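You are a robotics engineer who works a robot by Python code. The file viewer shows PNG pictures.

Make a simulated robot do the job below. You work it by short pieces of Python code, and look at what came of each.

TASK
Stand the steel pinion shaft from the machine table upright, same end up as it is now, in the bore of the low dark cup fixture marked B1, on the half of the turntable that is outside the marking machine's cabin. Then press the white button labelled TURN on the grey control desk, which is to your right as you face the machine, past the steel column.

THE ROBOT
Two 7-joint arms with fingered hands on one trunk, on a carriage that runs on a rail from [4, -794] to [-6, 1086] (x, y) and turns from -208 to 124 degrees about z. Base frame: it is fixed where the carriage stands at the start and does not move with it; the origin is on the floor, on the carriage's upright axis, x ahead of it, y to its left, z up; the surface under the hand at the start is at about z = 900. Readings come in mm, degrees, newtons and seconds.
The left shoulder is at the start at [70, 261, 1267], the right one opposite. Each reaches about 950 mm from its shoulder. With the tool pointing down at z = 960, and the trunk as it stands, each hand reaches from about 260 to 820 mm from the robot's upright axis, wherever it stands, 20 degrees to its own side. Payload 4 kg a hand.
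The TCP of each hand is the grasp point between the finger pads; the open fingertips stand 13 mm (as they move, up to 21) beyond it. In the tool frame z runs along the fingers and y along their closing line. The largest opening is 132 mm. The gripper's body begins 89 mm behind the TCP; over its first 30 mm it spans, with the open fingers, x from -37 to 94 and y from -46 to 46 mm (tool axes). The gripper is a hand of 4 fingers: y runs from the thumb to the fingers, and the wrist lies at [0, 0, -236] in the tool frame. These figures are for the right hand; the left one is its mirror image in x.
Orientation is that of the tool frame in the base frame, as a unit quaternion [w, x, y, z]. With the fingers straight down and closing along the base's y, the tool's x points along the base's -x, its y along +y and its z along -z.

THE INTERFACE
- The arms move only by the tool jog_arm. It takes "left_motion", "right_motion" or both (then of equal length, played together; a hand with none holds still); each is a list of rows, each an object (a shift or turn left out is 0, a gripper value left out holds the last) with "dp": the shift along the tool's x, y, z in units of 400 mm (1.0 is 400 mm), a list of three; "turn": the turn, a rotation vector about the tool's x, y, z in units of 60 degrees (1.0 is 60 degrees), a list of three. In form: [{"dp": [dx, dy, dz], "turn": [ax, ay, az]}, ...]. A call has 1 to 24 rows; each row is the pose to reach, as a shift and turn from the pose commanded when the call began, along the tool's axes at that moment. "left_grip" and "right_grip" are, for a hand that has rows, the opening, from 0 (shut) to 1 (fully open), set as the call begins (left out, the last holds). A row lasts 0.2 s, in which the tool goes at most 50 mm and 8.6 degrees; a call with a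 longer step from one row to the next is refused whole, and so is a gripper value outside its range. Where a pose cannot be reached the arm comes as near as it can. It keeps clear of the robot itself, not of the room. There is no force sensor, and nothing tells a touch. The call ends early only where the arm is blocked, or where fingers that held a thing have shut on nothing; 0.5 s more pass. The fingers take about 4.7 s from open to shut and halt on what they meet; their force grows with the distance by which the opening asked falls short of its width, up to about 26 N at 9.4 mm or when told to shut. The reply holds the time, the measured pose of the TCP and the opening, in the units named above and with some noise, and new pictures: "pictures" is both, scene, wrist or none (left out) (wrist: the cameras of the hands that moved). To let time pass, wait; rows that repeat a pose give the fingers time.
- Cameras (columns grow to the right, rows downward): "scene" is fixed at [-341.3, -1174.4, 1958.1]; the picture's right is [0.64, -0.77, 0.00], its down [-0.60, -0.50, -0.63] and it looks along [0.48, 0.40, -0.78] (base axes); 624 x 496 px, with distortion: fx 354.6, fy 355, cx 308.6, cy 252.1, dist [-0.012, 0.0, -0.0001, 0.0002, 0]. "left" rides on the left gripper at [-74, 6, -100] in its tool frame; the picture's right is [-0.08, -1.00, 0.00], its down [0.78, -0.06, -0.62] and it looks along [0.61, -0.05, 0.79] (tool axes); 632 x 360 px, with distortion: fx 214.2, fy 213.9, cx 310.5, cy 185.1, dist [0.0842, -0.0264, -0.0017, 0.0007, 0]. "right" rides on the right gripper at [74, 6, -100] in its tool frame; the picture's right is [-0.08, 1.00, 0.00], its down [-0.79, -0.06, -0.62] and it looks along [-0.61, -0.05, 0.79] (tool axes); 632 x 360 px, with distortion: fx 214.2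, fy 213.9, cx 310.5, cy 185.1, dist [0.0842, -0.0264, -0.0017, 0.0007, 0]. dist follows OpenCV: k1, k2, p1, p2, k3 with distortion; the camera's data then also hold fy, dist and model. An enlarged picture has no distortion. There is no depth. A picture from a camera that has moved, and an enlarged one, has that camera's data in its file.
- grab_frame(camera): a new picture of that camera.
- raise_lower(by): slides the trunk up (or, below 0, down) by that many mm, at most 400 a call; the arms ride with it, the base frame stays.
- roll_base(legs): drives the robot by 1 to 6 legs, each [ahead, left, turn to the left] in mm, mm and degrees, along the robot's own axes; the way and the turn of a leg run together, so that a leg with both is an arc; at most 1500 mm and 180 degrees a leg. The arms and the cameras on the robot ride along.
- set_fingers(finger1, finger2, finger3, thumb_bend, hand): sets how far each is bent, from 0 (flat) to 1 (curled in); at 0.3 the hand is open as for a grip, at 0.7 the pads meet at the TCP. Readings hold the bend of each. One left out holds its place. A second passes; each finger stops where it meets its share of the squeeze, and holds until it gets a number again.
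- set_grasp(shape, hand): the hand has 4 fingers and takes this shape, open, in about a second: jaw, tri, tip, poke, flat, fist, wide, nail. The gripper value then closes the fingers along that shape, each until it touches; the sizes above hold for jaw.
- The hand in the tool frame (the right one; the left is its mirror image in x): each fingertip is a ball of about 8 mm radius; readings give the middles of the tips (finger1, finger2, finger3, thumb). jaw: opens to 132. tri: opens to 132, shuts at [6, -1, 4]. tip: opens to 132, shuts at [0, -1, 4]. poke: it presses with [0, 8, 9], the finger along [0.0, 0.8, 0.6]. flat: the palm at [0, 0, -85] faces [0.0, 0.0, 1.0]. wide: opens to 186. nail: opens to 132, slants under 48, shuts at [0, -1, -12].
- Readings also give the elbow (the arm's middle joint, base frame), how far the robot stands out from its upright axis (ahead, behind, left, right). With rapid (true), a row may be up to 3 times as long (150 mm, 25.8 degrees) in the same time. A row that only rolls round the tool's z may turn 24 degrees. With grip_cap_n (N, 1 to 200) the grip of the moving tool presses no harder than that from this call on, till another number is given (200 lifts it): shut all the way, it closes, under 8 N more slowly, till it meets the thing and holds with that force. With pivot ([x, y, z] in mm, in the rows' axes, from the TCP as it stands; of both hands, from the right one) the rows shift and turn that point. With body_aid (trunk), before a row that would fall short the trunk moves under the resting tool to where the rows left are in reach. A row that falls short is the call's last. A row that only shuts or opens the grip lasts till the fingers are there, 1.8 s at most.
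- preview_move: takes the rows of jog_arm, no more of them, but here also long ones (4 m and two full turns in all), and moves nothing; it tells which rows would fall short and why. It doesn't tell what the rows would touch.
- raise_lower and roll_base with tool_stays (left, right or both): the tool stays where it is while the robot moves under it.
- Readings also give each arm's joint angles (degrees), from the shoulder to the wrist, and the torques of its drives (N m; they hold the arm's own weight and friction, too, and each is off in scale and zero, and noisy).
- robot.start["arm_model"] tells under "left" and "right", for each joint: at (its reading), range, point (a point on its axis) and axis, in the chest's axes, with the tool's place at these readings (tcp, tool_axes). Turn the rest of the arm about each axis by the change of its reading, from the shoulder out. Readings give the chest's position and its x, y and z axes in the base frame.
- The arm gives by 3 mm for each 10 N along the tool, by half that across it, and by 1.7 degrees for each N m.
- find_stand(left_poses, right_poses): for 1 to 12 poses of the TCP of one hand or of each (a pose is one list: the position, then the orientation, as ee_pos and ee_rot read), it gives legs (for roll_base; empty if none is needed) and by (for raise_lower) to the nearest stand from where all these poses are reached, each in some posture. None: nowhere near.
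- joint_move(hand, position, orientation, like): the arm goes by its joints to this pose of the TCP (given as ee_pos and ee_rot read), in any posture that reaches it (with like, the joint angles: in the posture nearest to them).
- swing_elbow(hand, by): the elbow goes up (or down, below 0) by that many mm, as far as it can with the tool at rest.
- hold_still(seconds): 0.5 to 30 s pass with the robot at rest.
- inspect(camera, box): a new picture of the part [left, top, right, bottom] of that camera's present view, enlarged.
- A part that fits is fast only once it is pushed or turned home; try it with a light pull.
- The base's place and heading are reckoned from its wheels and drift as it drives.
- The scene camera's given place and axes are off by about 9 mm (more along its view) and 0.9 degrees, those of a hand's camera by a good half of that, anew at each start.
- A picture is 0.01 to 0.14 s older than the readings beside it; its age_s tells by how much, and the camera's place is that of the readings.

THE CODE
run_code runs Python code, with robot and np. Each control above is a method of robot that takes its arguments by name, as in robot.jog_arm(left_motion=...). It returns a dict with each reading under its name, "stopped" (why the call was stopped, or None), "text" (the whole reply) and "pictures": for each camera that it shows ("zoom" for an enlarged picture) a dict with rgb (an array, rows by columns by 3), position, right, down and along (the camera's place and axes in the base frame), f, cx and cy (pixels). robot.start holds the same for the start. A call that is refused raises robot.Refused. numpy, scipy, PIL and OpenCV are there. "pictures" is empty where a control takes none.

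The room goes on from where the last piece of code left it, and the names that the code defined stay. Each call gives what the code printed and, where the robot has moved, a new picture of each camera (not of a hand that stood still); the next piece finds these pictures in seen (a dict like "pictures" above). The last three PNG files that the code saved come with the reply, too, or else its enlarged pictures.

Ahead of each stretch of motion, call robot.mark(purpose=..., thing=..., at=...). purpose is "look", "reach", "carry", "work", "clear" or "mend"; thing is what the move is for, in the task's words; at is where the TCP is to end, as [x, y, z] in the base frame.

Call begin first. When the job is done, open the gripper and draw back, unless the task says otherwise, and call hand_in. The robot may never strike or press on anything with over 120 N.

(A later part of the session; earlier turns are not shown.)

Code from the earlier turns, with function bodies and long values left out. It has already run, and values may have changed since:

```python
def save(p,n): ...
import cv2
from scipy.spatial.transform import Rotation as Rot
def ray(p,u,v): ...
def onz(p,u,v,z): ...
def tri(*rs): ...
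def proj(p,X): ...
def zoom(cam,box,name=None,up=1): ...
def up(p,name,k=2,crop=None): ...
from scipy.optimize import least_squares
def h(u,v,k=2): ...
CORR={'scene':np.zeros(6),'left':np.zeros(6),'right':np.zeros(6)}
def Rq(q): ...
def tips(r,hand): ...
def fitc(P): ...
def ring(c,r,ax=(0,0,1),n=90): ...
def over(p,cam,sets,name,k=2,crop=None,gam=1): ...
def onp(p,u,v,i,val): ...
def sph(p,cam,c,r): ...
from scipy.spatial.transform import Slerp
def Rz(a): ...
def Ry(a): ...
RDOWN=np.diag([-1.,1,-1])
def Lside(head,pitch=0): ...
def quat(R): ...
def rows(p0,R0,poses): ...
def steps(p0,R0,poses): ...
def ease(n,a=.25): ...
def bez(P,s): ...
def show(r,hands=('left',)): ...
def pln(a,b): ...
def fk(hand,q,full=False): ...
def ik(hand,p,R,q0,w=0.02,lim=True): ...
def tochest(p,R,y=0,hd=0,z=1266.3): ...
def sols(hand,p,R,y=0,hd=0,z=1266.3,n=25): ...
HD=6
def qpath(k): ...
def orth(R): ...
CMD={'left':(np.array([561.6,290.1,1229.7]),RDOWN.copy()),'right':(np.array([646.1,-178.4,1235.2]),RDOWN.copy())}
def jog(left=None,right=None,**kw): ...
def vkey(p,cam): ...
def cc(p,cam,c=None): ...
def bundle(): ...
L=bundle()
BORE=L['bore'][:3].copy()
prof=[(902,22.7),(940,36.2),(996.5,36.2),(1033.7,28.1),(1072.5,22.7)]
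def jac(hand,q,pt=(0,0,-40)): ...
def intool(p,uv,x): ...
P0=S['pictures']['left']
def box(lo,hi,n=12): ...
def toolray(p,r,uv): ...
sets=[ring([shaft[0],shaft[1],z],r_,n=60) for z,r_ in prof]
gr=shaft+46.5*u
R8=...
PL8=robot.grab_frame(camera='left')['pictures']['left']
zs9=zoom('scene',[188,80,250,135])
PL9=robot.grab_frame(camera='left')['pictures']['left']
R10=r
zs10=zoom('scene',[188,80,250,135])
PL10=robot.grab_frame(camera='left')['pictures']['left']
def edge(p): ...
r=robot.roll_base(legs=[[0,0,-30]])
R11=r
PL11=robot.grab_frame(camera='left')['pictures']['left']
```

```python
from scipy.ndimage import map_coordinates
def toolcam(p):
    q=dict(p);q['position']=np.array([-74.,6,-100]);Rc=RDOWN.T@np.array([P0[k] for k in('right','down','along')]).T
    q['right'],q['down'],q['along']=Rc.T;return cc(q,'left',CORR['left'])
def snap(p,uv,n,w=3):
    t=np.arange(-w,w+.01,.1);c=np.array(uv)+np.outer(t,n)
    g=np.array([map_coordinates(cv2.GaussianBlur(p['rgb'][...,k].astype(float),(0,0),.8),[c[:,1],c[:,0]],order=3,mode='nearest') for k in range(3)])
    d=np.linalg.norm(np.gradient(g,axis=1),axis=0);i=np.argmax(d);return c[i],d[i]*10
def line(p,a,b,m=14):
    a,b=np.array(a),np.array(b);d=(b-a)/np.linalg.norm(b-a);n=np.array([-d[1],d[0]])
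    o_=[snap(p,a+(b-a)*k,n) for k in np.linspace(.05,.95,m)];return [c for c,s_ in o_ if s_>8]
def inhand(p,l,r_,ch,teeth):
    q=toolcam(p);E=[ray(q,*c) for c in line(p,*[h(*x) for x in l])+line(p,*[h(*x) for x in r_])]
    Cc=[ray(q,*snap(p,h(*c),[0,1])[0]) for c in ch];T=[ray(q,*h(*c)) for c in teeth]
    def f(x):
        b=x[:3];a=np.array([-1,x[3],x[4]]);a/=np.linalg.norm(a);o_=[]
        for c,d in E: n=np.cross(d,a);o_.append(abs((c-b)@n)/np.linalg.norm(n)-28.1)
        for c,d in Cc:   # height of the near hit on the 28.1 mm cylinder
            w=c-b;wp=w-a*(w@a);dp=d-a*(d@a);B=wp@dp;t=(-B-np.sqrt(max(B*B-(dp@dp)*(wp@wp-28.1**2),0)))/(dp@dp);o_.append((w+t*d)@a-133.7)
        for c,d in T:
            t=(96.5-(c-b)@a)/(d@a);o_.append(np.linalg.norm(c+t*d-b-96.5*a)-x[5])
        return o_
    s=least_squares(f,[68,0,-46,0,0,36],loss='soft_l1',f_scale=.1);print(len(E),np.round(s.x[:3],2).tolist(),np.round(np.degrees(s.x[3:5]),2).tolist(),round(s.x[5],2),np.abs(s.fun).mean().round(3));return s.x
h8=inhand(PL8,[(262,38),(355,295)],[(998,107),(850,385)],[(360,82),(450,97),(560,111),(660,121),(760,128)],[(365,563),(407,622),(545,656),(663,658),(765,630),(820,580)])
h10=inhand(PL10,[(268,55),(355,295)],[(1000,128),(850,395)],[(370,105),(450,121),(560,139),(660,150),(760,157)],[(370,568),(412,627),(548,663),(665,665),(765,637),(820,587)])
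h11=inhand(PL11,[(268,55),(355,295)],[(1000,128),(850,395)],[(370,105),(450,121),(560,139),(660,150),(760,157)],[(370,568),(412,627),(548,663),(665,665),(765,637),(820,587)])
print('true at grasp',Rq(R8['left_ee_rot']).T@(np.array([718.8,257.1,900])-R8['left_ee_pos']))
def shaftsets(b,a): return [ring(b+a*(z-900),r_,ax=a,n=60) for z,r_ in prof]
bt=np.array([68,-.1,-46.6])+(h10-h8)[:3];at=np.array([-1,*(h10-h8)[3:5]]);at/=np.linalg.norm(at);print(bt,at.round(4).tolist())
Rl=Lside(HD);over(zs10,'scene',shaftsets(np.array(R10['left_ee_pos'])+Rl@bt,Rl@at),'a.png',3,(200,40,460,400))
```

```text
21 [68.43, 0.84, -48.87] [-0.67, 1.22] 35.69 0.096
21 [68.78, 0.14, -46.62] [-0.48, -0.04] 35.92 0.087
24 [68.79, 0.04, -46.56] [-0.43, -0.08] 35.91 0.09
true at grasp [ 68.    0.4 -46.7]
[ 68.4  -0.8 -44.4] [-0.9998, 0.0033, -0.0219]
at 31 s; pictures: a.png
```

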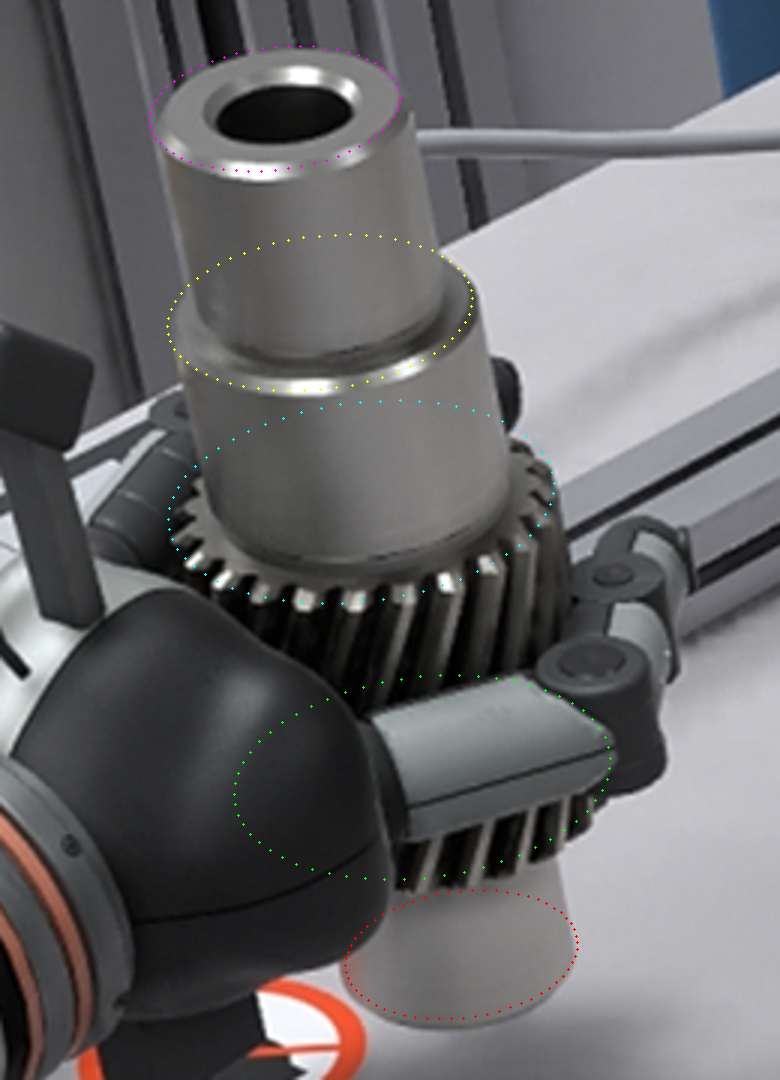

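```python
CMD['left']=(np.array([793.1,-155.6,1002.]),Lside(HD-30.05));CMD['right']=(np.array([469.6,-477.3,1135.]),Rz(-30.05)@RDOWN)
BT=np.array([69.3,0.,-46.5]);RP=Lside(-20)
hov=BORE+[0,0,8]-RP@BT;print(hov)
s=ease(19,.3)
Pl=bez([CMD['left'][0],[815,-150,1052],[930,-120,1060],hov],s)
pathL=[(p,Lside(HD-30.05+(-20-HD+30.05)*k)) for p,k in zip(Pl,s)]
RB=Rz(-90)@Ry(-28.7)@RDOWN;print(RB.round(2).tolist())
Pr=bez([CMD['right'][0],[250,-520,1140],[40,-630,1140],[-16,-825,1135]],s)
sl=Slerp([0,1],Rot.from_matrix([CMD['right'][1],RB]));pathR=[(p,sl(min(k,1)).as_matrix()) for p,k in zip(Pr,s)]
print(steps(*CMD['left'],pathL).max(0),steps(*CMD['right'],pathR).max(0))
print('column gap',min(np.hypot(*(p[:2]-[np.clip(p[0],300,465),-750])) for p in Pr))
print([(round(np.hypot(*((p+R@BT)-BORE)[:2])),round((p+R@BT)[2]-BORE[2])) for p,R in pathL])
pv=robot.preview_move(left_motion=rows(*CMD['left'],pathL+[(hov-[0,0,50],RP)]),right_motion=rows(*CMD['right'],pathR+pathR[-1:]));print(pv['text'])
if 'every row is in reach' in pv['text'] and 'short' not in pv['text']:
    r=jog(left=pathL,right=pathR);show(r,('left','right'));R12=r
    PL12=robot.grab_frame(camera='left')['pictures']['left'];print(edge(PL12))
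    zs12=zoom('scene',[268,78,336,140])
    b=np.array(r['left_ee_pos'])+RP@BT
    over(zs12,'scene',shaftsets(b,np.array([0,0,1.]))+[ring(BORE,26.4,n=50)],'a.png',2)
```

```text
[1007.2 -100.1 1040.2]
[[-0.0, 1.0, 0.0], [0.88, 0.0, -0.48], [-0.48, 0.0, -0.88]]
[17.8  0.3] [47.2  5. ]
column gap 203.39852715515624
[(219, -29), (216, -25), (212, -18), (204, -11), (192, -3), (177, 4), (160, 9), (143, 13), (125, 16), (108, 17), (90, 18), (72, 18), (55, 17), (38, 15), (24, 13), (14, 11), (6, 9), (1, 8), (0, 8)]
right hand would fall short: row 13, 14, 15, 16, 17, 18, 19, 20 (row 13: joint 1, 6 at its end (1 is at the shoulder); short by 25.0 mm and 2.0 degrees; another posture of the arm reaches the last pose; with body_aid the robot looks for a place from which the rows are in reach)
left fingertips at the last pose, as now bent (base frame): [[1015.0, -88.0, 1012.0], [1014.0, -88.0, 989.0], [1015.0, -88.0, 966.0], [1001.0, -122.0, 989.0]]
right fingertips at the last pose, as now bent (base frame): [[59.0, -808.0, 1120.0], [59.0, -828.0, 1131.0], [59.0, -848.0, 1142.0], [-90.0, -827.0, 1132.0]]
at 31 s; pictures: scene
```

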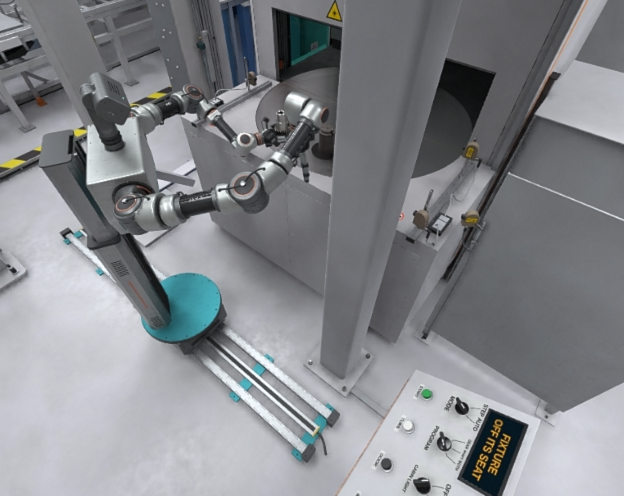

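```python
def rpath(end,head,pitch,fast=1.0):
    Re=Rz(head)@Ry(-pitch)@RDOWN
    Pr=bez([CMD['right'][0],[290,-530,1140],[end[0]+60,-620,end[2]],end],s)
    return [(p,Rz(-30.05+(head+30.05)*k)@Ry(-pitch*(1-(1-min(k,1))**fast))@RDOWN) for p,k in zip(Pr,s)]
for end,head,pitch,fast in[([-16,-850,1135],-90,29,2),([-16,-900,1120],-90,40,1.6),([-16,-900,1120],-90,50,1.6),([40,-900,1120],-80,45,1.6),([60,-850,1135],-75,35,1.6)]:
    pr_=rpath(end,head,pitch,fast)
    pv=robot.preview_move(right_motion=rows(*CMD['right'],pr_+[(pr_[-1][0]+[0,-60,-120],pr_[-1][1])]));print(end,head,pitch,steps(*CMD['right'],pr_).max(0),pv['text'].split('\n')[0])
    q=np.array(R11['right_joint angles'])
    for p,R in pr_: q,e=ik('right',*tochest(p,R,0,-30,1167),q,w=.05)
    print('   ',q,round(e,1),Rz(-30)@fk('right',q)[2][3]+[0,0,1167])
```

```text
[-16, -850, 1135] -90 29 [48.3  5.5] every row is in reach
    [ 101.    95.   -66.8   88.3 -115.7  104.3  132.6] 0.0 [-261.8 -581.8 1178.4]
[-16, -900, 1120] -90 40 [51.2  6. ] every row is in reach
    [  98.2   97.   -70.1   89.  -121.8   90.4  133.7] 0.0 [-271.7 -575.8 1175.2]
[-16, -900, 1120] -90 50 [51.2  6.7] every row is in reach
    [  97.6  100.9  -72.7   97.8 -128.3   83.7  140.1] 0.0 [-292.1 -561.8 1170.8]
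[40, -900, 1120] -80 45 [48.1  5.8] every row is in reach
    [  96.7   95.4  -71.4   91.7 -120.9   81.9  131.3] 0.0 [-262.6 -581.4 1176.2]
[60, -850, 1135] -75 35 [43.9  4.8] every row is in reach
    [  99.3   92.   -68.4   91.3 -113.3   93.9  126.9] 0.0 [-244.4 -591.5 1181. ]
at 31 s; pictures: scene
```

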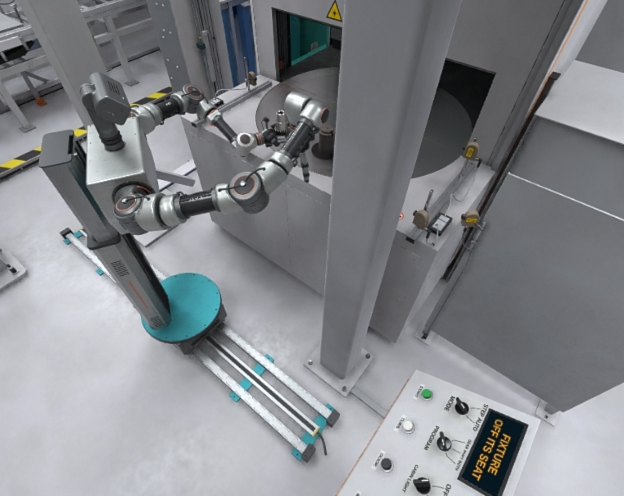

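```python
pathR=rpath([-16,-865,1130],-90,33,1.9)
print(steps(*CMD['right'],pathR).max(0),'column gap',min(np.hypot(*(p[:2]-[np.clip(p[0],300,465),min(-750,p[1])])) for p,R in pathR))
pv=robot.preview_move(left_motion=rows(*CMD['left'],pathL+[(hov-[0,0,50],RP)]),right_motion=rows(*CMD['right'],pathR+pathR[-1:]));print(pv['text'])
if 'every row is in reach' in pv['text'] and 'short' not in pv['text']:
    r=jog(left=pathL,right=pathR);show(r,('left','right'));R12=r
    PL12=robot.grab_frame(camera='left')['pictures']['left'];print(edge(PL12))
    zs12=zoom('scene',[268,78,336,140])
    b=np.array(r['left_ee_pos'])+RP@BT
    over(zs12,'scene',shaftsets(b,np.array([0,0,1.]))+[ring(BORE,26.4,n=50)],'a.png',2)
```

```text
[49.1  5.7] column gap 190.9182735519506
every row is in reach
left fingertips at the last pose, as now bent (base frame): [[1015.0, -88.0, 1012.0], [1014.0, -88.0, 989.0], [1015.0, -88.0, 966.0], [1001.0, -122.0, 989.0]]
right fingertips at the last pose, as now bent (base frame): [[59.0, -849.0, 1114.0], [59.0, -868.0, 1126.0], [59.0, -887.0, 1139.0], [-90.0, -868.0, 1127.0]]
t 36.1 stopped None base [1.0, -1.0, -30.1] chest [4.9, -1.3, 1168.1]
left [1008.4, -100.3, 1039.0] x [-0.014, 0.002, -1.0] z [0.938, -0.345, -0.014] w 29.8 bend [0.67, 0.68, 0.67, 0.59]
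 q [83.0, 39.2, -109.1, 56.0, -28.7, -33.2, -136.9] tau [41.45, 3.01, 15.3, -3.91, -0.74, -4.69, 0.31] elbow [560.9, 222.3, 1119.4] tips [[-22.9, 13.8, 2.3], [0.0, 13.6, 2.5], [23.2, 13.9, 3.3], [0.1, -22.4, 1.8]]
right [-14.8, -865.3, 1129.4] x [-0.001, 0.838, -0.545] z [-0.003, -0.545, -0.838] w 132.2 bend [0.3, 0.3, 0.3, 0.3]
 q [116.3, 96.2, -81.9, 89.7, -119.5, 101.2, 131.9] tau [7.9, -8.17, 7.56, -0.02, 0.28, -0.35, -0.04] elbow [-266.4, -579.6, 1165.5] tips [[23.3, 73.6, 5.1], [-0.4, 74.0, 4.4], [-23.3, 73.7, 4.4], [0.6, -74.7, 3.9]]
72.38335358444715
at 36 s; pictures: scene, right, left, a.png
```

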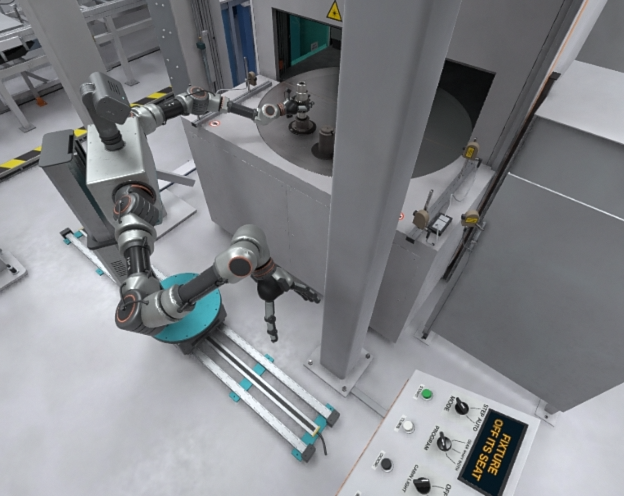

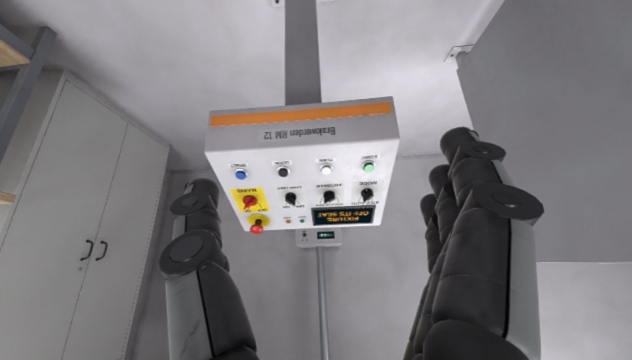

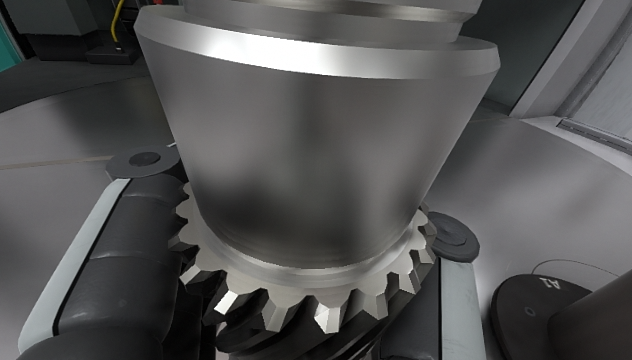

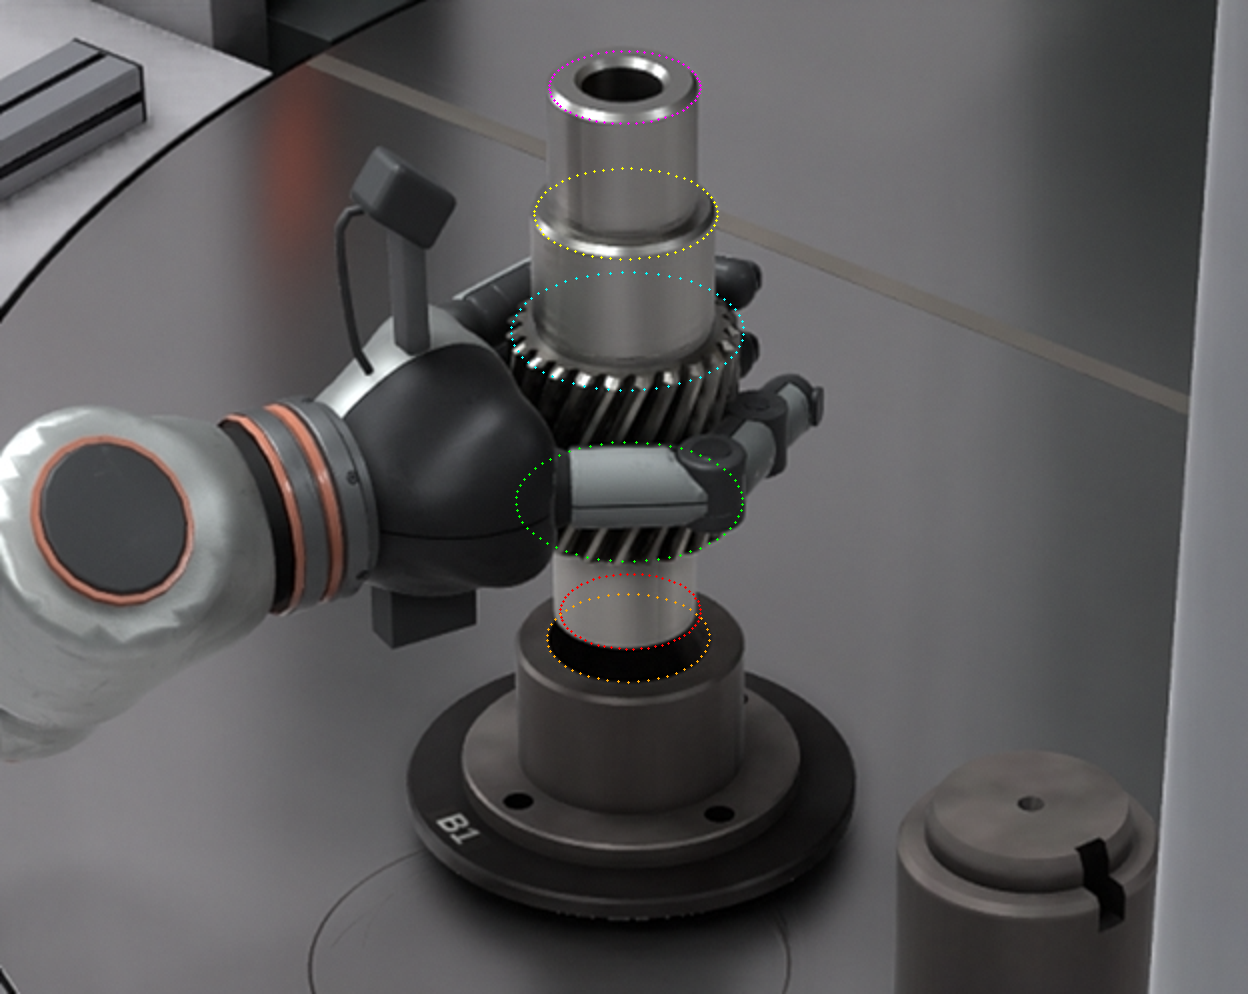

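```python
def sil(p,b,a,z0,z1,rad,m=8):
    # lateral offset (mm, to the picture's right) of a cylinder's two outlines against the model
    q=cc(p,'scene');out=[]
    for z in np.linspace(z0,z1,m):
        c=b+a*z;n=np.cross(c-q['position'],a);n/=np.linalg.norm(n);o_=[]
        for sg in(-1,1):
            uv=proj(q,c+sg*rad*n)[0];d=proj(q,c+sg*rad*n+n)[0]-uv;k=np.linalg.norm(d)
            e,_=snap(p,uv,d/k,w=3*k);o_.append((e-uv)@d/k/k)
        out.append(o_)
    return np.median(out,axis=0).round(2).tolist()
zs12b=zoom('scene',[284,104,320,134]);Z=np.array([0,0,1.]);b=BORE+[0,0,7]
print('foot',sil(zs12b,b,Z,7,18,22.6),'top',sil(zs12,b,Z,145,168,22.6),'mid',sil(zs12,b,Z,120,130,28.1),'cup',sil(zs12b,BORE,Z,-30,-5,37))
over(zs12b,'scene',[ring(b+2*Z,22.6,n=50),ring(BORE,26.4,n=50)],'a.png',2,gam=.7)
zl12=zoom('left',[480,250,632,360]);print(zl12['position'],np.array(R12['left_ee_pos'])+Rq(R12['left_ee_rot'])@[-74,6,-100])
tc=L['tall'].copy();tc[2]=L['scr'][2]
over(zl12,'left',[[tc+Rz(a)@(L['scr']-tc) for a in(0,90,120,180,240,270)],ring(tc,71,n=80)],'b.png',2,gam=.6)
```

```text
foot [-1.64, -0.87] top [-0.15, 0.1] mid [-0.63, -0.17] cup [0.15, 0.67]
[ 917.2  -59.2 1113. ] [ 917.7  -60.3 1114.4]
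at 36 s; pictures: a.png, b.png
```

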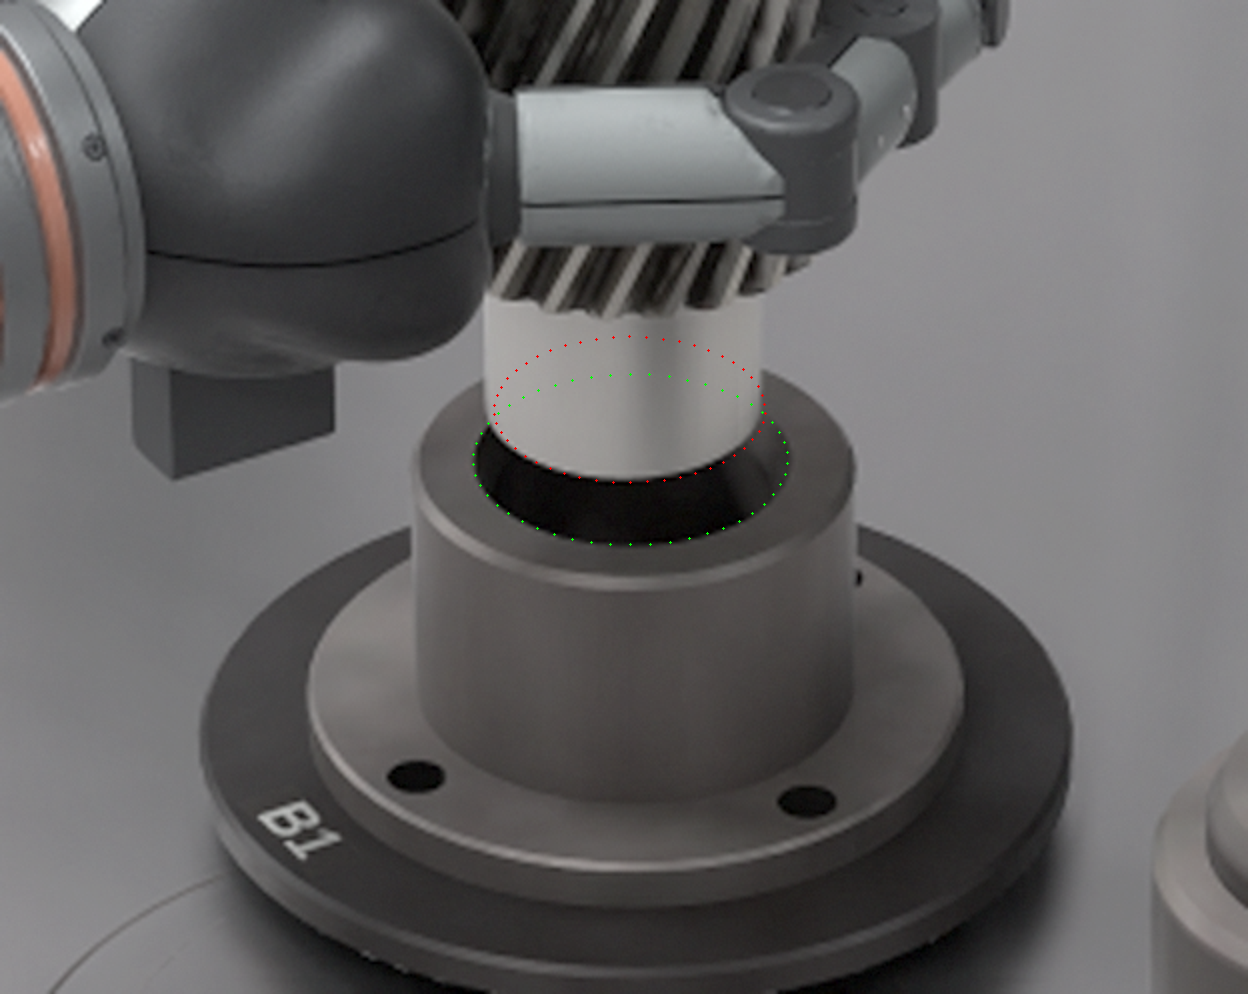

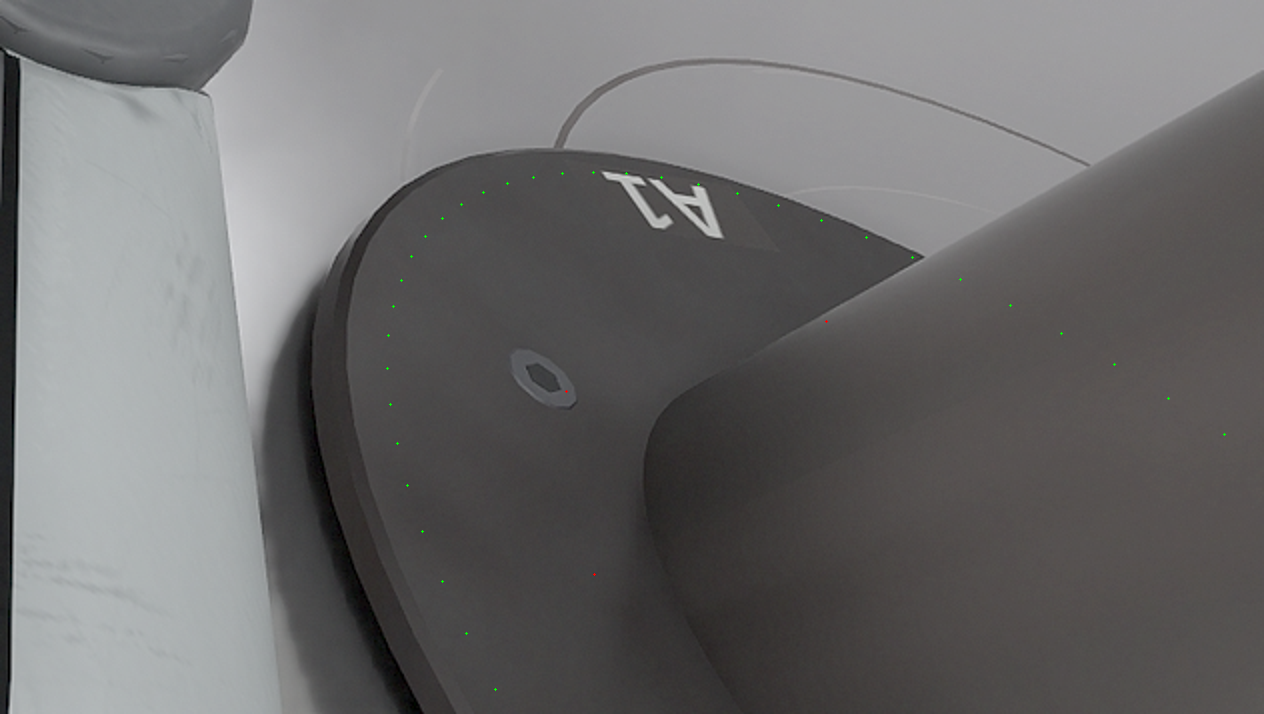

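```python
print(onz(cc(zl12,'left'),*h(543,378),tc[2])-(tc+Rz(240)@(L['scr']-tc)))
RP2=Lside(-20,-.6);FOOT=BORE+1.5*np.array([.64,-.77,0])+.5*np.array([.77,.64,0])
def at(dz): return (FOOT+[0,0,dz]-RP2@BT,RP2)
r=jog(left=[at(k) for k in (7,5,2.5,0,-3,-6,-10,-14,-17)]);show(r);R13=r
PL13=robot.grab_frame(camera='left')['pictures']['left'];print(edge(PL13))
zs13=zoom('scene',[270,80,334,138]);b=BORE+[0,0,-17.5]
print('foot',sil(zs13,b,Z,22,28,22.6),'top',sil(zs13,b,Z,145,168,22.6),'cup',sil(zs13,BORE,Z,-30,-5,37))
over(zs13,'scene',shaftsets(b,Z)+[ring(BORE,26.4,n=50)],'a.png',2,gam=.8)
```

```text
[2.3 1.4 0. ]
t 38.7 stopped None base [1.0, -1.0, -30.1] chest [4.7, -1.3, 1168.1]
left [1008.0, -100.9, 1014.5] x [-0.003, -0.001, -1.0] z [0.938, -0.347, -0.003] w 29.8 bend [0.67, 0.68, 0.67, 0.59]
 q [80.4, 37.9, -108.7, 52.5, -33.8, -33.3, -131.8] tau [41.61, 4.41, 14.48, -3.75, -0.26, -5.14, 0.24] elbow [559.1, 214.0, 1106.9] tips [[-22.9, 13.8, 2.3], [0.0, 13.6, 2.5], [23.2, 13.9, 3.3], [0.1, -22.4, 1.8]]
71.48125960061444
foot [2.51, -2.82] top [-0.66, -0.08] cup [0.05, 0.56]
at 39 s; pictures: scene, left, a.png
```

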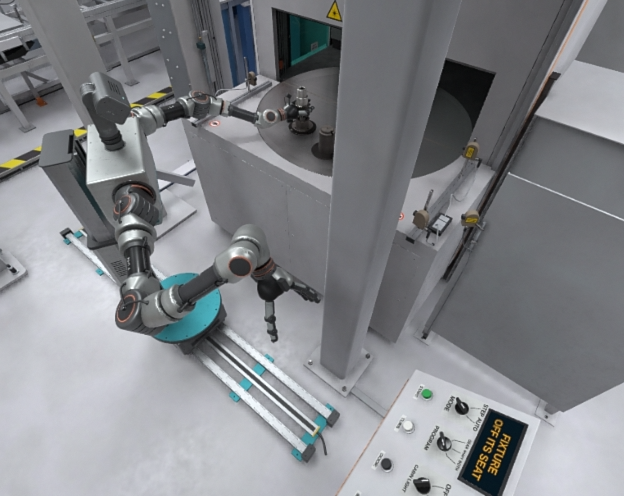

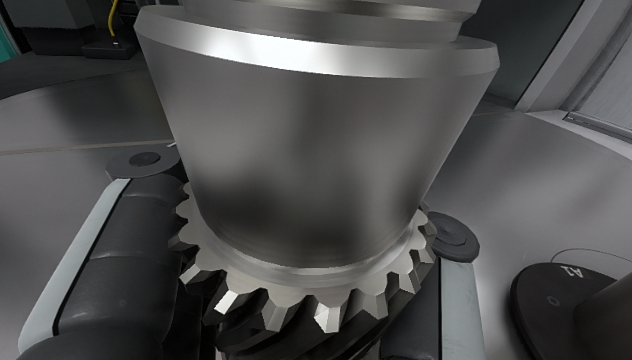

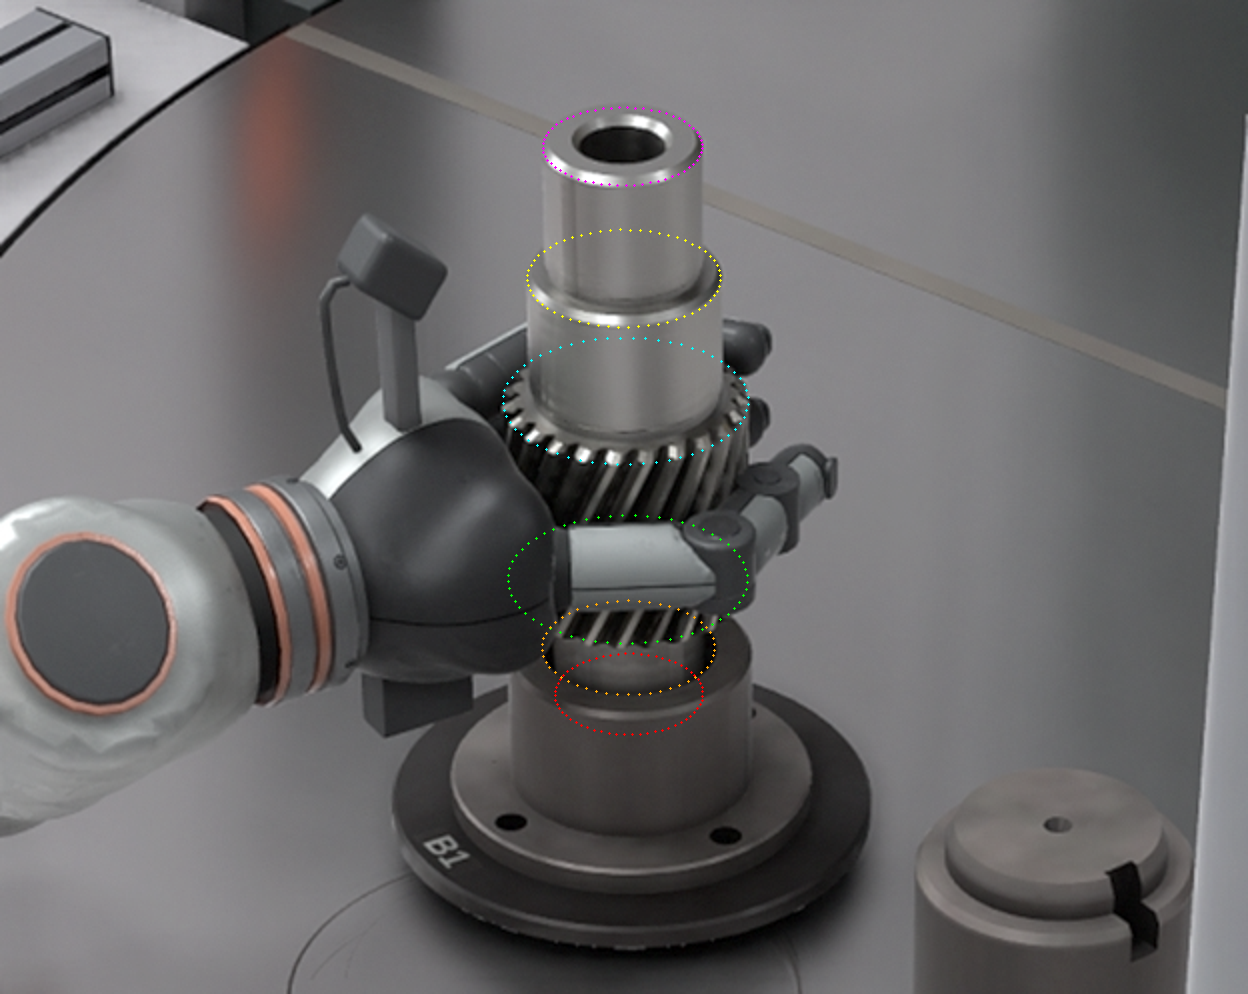

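```python
r=jog(left=[at(k) for k in (-20,-25,-30,-34,-37,-39,-41)]);show(r);R14=r
PL14=robot.grab_frame(camera='left')['pictures']['left'];print(edge(PL14),CMD['left'][0])
zs14=zoom('scene',[272,84,332,138]);b=BORE+[0,0,-40]
over(zs14,'scene',shaftsets(b,Z)[1:]+[[L['hole1'],L['hole2']]],'a.png',2,gam=.7)
```

```text
t 40.8 stopped None base [1.0, -1.0, -30.1] chest [1.9, -0.3, 1168.0]
left [1007.7, -100.7, 995.7] x [-0.011, 0.001, -1.0] z [0.938, -0.347, -0.011] w 29.8 bend [0.67, 0.68, 0.67, 0.59]
 q [78.8, 36.7, -109.1, 49.8, -35.8, -32.9, -128.7] tau [32.35, 4.66, 9.17, -2.53, 0.18, -3.34, 0.18] elbow [556.6, 206.9, 1094.8] tips [[-22.9, 13.8, 2.3], [0.0, 13.6, 2.5], [23.2, 13.9, 3.3], [0.1, -22.4, 1.8]]
70.07970305106869 [1007.9 -100.7  991.7]
at 41 s; pictures: scene, left, a.png
```

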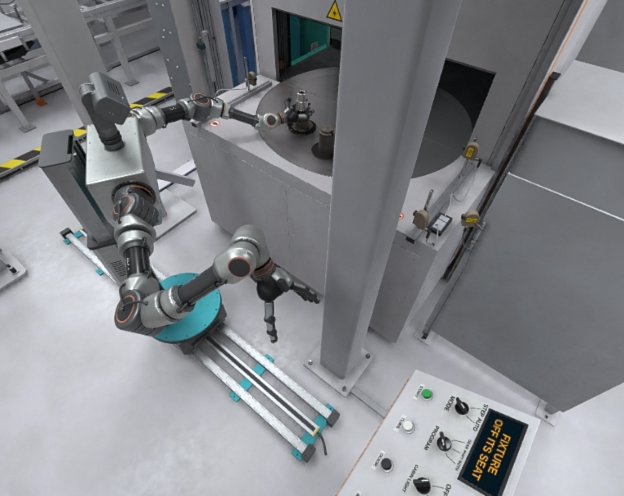

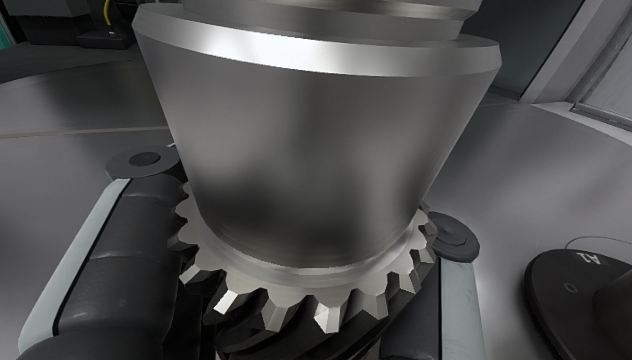

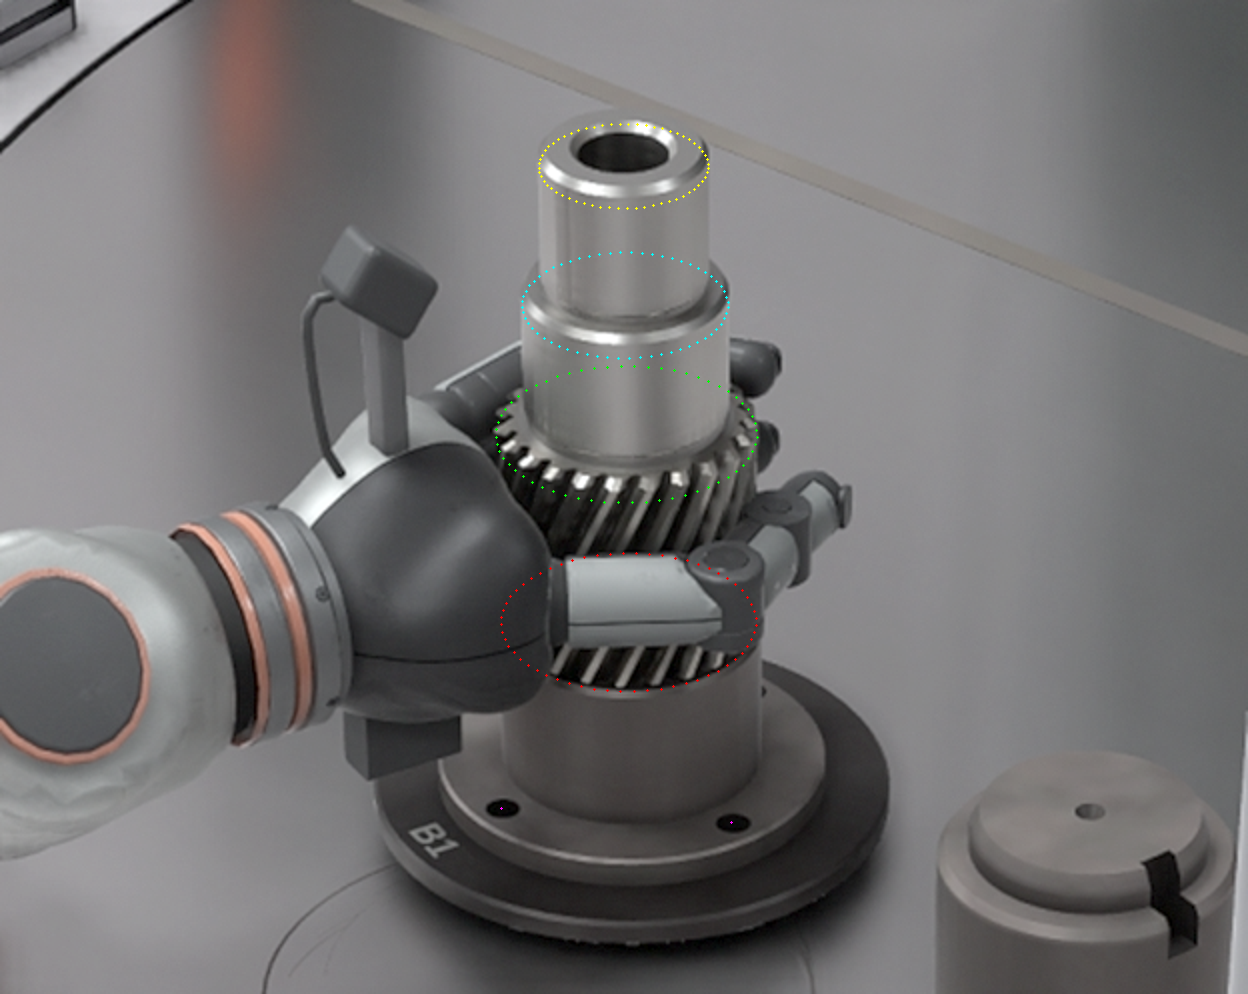

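```python
REST=np.array([640.,-10,1060])
robot.mark(purpose='clear',thing='steel pinion shaft',at=REST.tolist())
r=jog(left=[at(-37)],left_grip=.85);show(r);R15=r
zs15=zoom('scene',[272,84,332,138])
over(zs15,'scene',shaftsets(b,Z)[1:]+[[L['hole1'],L['hole2']]],'a.png',2,gam=.7)
```

```text
t 41.5 stopped None base [1.0, -1.0, -30.1] chest [0.1, -0.3, 1167.4]
left [1006.1, -99.7, 1001.3] x [0.014, -0.011, -1.0] z [0.939, -0.342, 0.017] w 35.3 bend [0.66, 0.66, 0.65, 0.57]
 q [80.1, 36.3, -112.3, 49.5, -36.6, -34.6, -125.2] tau [23.47, 4.17, 4.69, -1.35, 0.4, -1.64, 0.26] elbow [558.7, 207.5, 1101.8] tips [[-22.3, 16.0, 4.0], [-0.3, 15.9, 1.6], [22.7, 17.0, 3.6], [-0.2, -27.5, 2.7]]
at 42 s; pictures: scene, left, a.png
```

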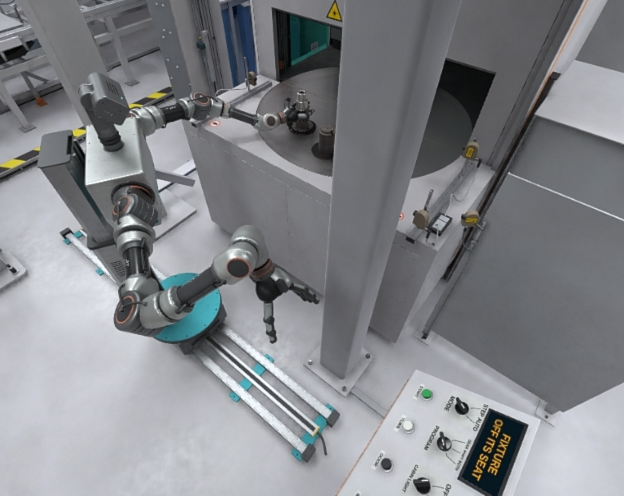

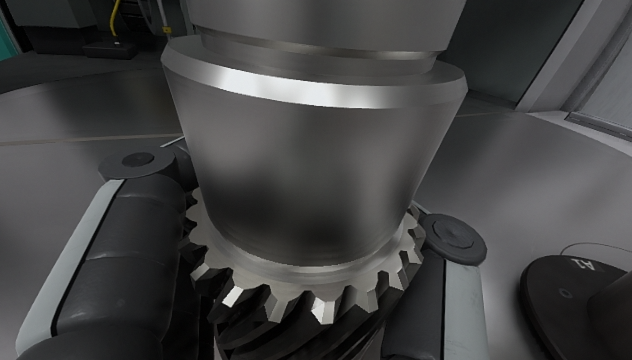

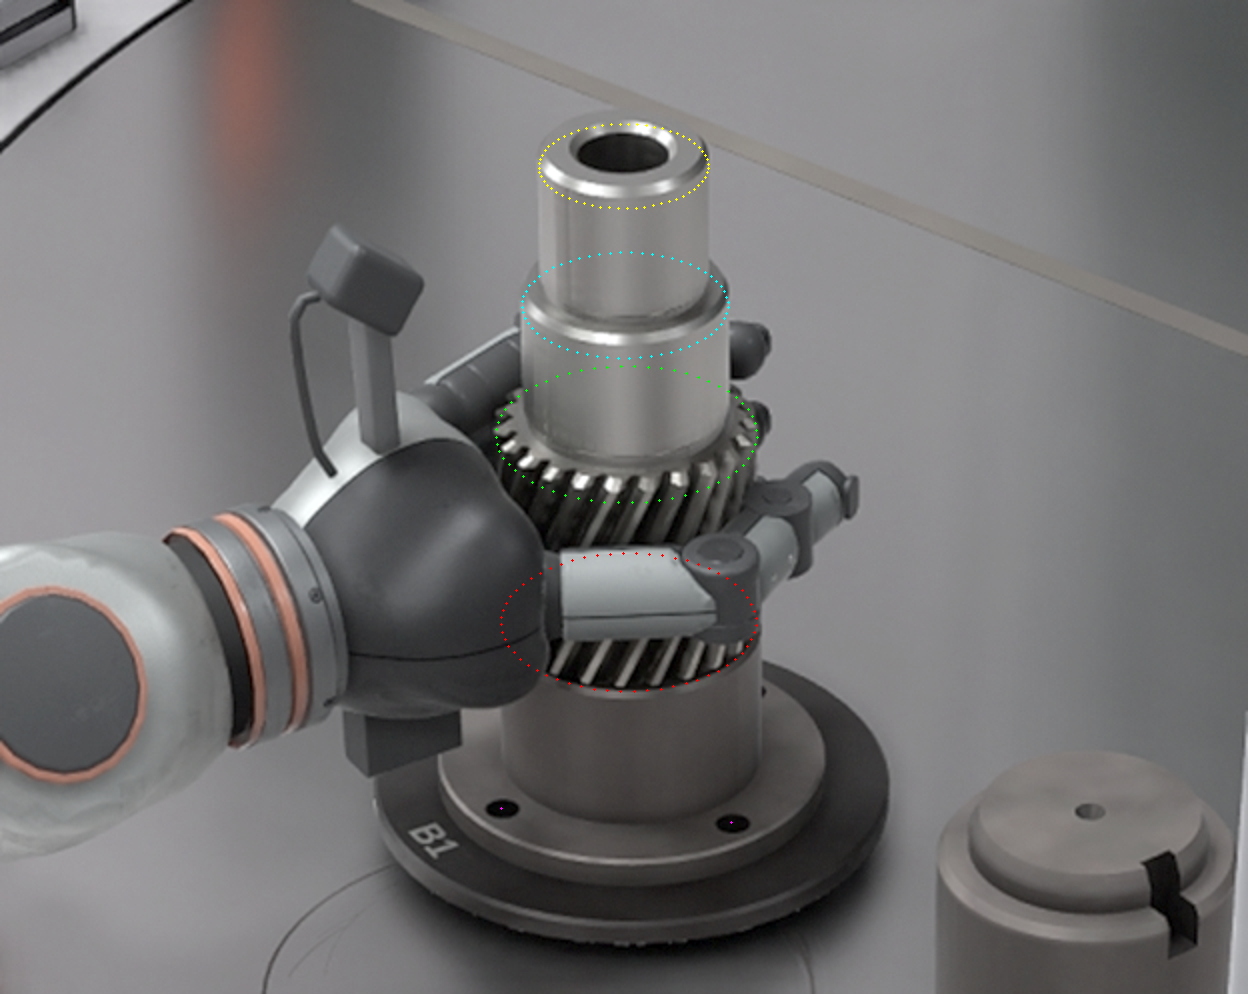

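```python
r=jog(left=[CMD['left']],left_grip=.86);show(r)
u2=Rz(-20)[:,0];p0=CMD['left'][0]
REST=np.array([590.,40,1030]);robot.mark(purpose='clear',thing='steel pinion shaft',at=REST.tolist())
s=ease(15,.35);P=bez([p0,p0-150*u2+[0,0,4],p0-300*u2+[0,0,25],REST],s)
pathB=[(p,Lside(-20-20*max(0,(k-.3)/.7)**1.5,-.6)) for p,k in zip(P,s)]
print(steps(*CMD['left'],pathB).max(0))
q=np.array(r['left_joint angles'])
for p,R in pathB:
    q,e=ik('left',*tochest(p,R,0,-30,1167),q,w=.05)
    print(q,round(e,1),Rz(-30)@fk('left',q)[2][3]+[0,0,1167])
print(robot.preview_move(left_motion=rows(*CMD['left'],pathB))['text'])
```

```text
t 43.9 stopped None base [1.0, -1.0, -30.1] chest [-0.3, -0.5, 1167.2]
left [1008.6, -101.6, 994.1] x [0.004, -0.008, -1.0] z [0.938, -0.347, 0.007] w 113.3 bend [0.36, 0.36, 0.36, 0.36]
 q [79.6, 35.6, -112.3, 47.8, -37.3, -33.4, -124.2] tau [21.27, 3.7, 4.05, -1.4, 0.63, -1.27, 0.19] elbow [556.1, 201.3, 1094.3] tips [[-22.5, 65.3, 5.4], [0.2, 64.4, 4.7], [23.3, 65.2, 5.0], [0.7, -66.0, 4.2]]
[45.4  3.3]
[  79.8   36.4 -112.4   49.8  -36.2  -34.7 -125.9] 0.0 [ 558.4  207.3 1098.8]
[  80.2   38.6 -112.5   55.1  -34.6  -37.4 -128.6] 0.0 [ 558.1  221.7 1102.2]
[  80.7   42.  -112.7   62.9  -32.7  -41.4 -132.1] 0.0 [ 556.5  243.1 1107.1]
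[  81.3   46.1 -113.1   72.4  -31.2  -46.3 -135.8] 0.0 [ 552.7  269.2 1112.5]
[  81.7   50.7 -113.6   83.   -30.2  -52.  -139.4] 0.0 [ 545.9  298.1 1117.4]
[  81.9   55.5 -114.3   93.7  -30.4  -57.4 -142.6] 0.0 [ 536.1  327.9 1121.3]
[  81.9   60.5 -115.1  103.2  -32.5  -60.6 -144.5] 0.0 [ 523.1  357.7 1124.5]
[  81.7   65.5 -116.1  111.6  -35.5  -62.2 -145.8] 0.0 [ 507.3  386.7 1127.3]
[  81.2   70.7 -117.2  119.2  -39.4  -62.4 -146.7] 0.0 [ 488.4  414.8 1129.9]
[  80.5   76.  -118.5  125.9  -44.2  -61.4 -147. ] 0.0 [ 466.1  442.1 1132.8]
[  79.6   80.8 -119.8  131.   -49.1  -59.5 -146.8] 0.0 [ 443.8  464.9 1136. ]
[  78.8   84.8 -120.7  134.5  -53.4  -57.3 -146.1] 0.0 [ 424.2  482.1 1139.4]
[  78.1   87.7 -121.4  136.8  -56.9  -55.3 -145.1] 0.0 [ 409.   493.9 1142.4]
[  77.7   89.5 -121.9  138.   -59.2  -54.  -144.4] 0.0 [ 399.3  500.8 1144.4]
[  77.6   90.1 -122.   138.4  -60.   -53.6 -144.1] 0.0 [ 396.   503.  1145.2]
every row is in reach
left fingertips at the last pose, as now bent (base frame): [[636.0, 87.0, 1052.0], [636.0, 86.0, 1029.0], [636.0, 87.0, 1006.0], [551.0, -13.0, 1030.0]]
at 44 s; pictures: scene, left
```

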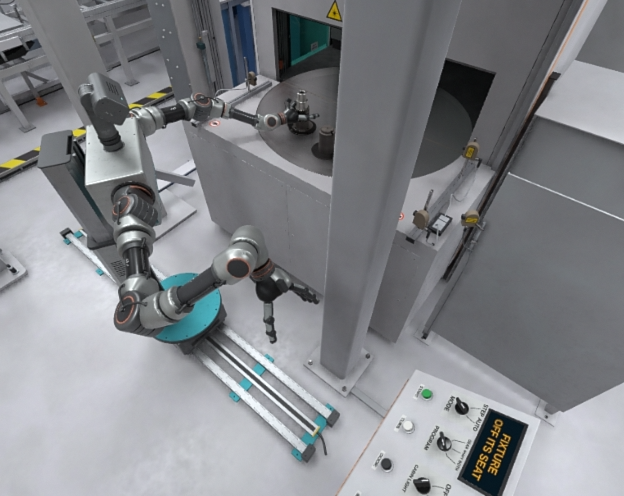

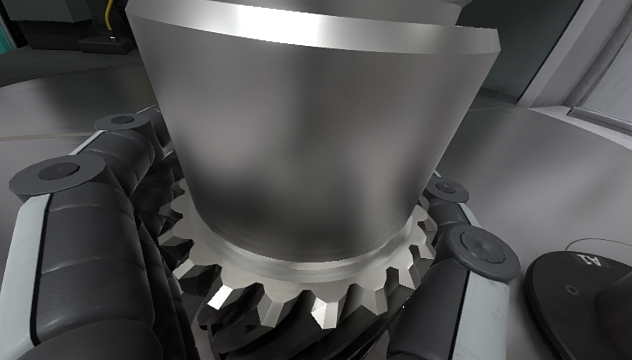

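```python
r=jog(left=pathB);show(r,('left','right'));R16=r
zs16=zoom('scene',[272,84,332,138]);b=BORE+[0,0,-36.3]
print('top',sil(zs16,b,Z,145,168,22.6),'mid',sil(zs16,b,Z,112,130,28.1),'cup',sil(zs16,BORE,Z,-30,-5,37))
over(zs16,'scene',[[L['hole1'],L['hole2']]],'a.png',2,gam=.7)
zr_desk=zoom('right',[205,145,405,255],'b.png',2)
zs_desk2=zoom('scene',[335,360,545,496],'c.png',2)
```

```text
t 47.2 stopped None base [1.0, -1.0, -30.1] chest [-0.4, -0.4, 1166.9]
left [590.9, 40.9, 1030.1] x [0.007, -0.013, -1.0] z [0.769, -0.64, 0.014] w 113.3 bend [0.36, 0.36, 0.36, 0.36]
 q [74.7, 90.1, -119.4, 138.3, -60.1, -54.0, -143.8] tau [4.43, 5.28, 3.38, 3.99, -0.17, -0.89, 0.25] elbow [396.1, 505.0, 1148.6] tips [[-22.7, 64.6, 4.5], [0.2, 64.4, 4.7], [23.3, 65.2, 5.0], [0.7, -66.0, 4.2]]
right [-20.6, -865.7, 1131.0] x [0.001, 0.838, -0.546] z [0.004, -0.546, -0.838] w 132.2 bend [0.3, 0.3, 0.3, 0.3]
 q [116.3, 96.2, -81.8, 89.7, -119.5, 101.3, 131.8] tau [7.75, -8.77, 7.75, -0.06, 0.29, -0.35, -0.04] elbow [-268.2, -580.7, 1167.5] tips [[23.3, 73.6, 5.1], [-0.4, 74.0, 4.4], [-23.3, 73.7, 4.4], [0.6, -74.7, 3.9]]
top [-0.67, 0.12] mid [-0.62, -0.23] cup [0.51, 0.64]
at 47 s; pictures: scene, left, a.png, b.png, c.png
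```

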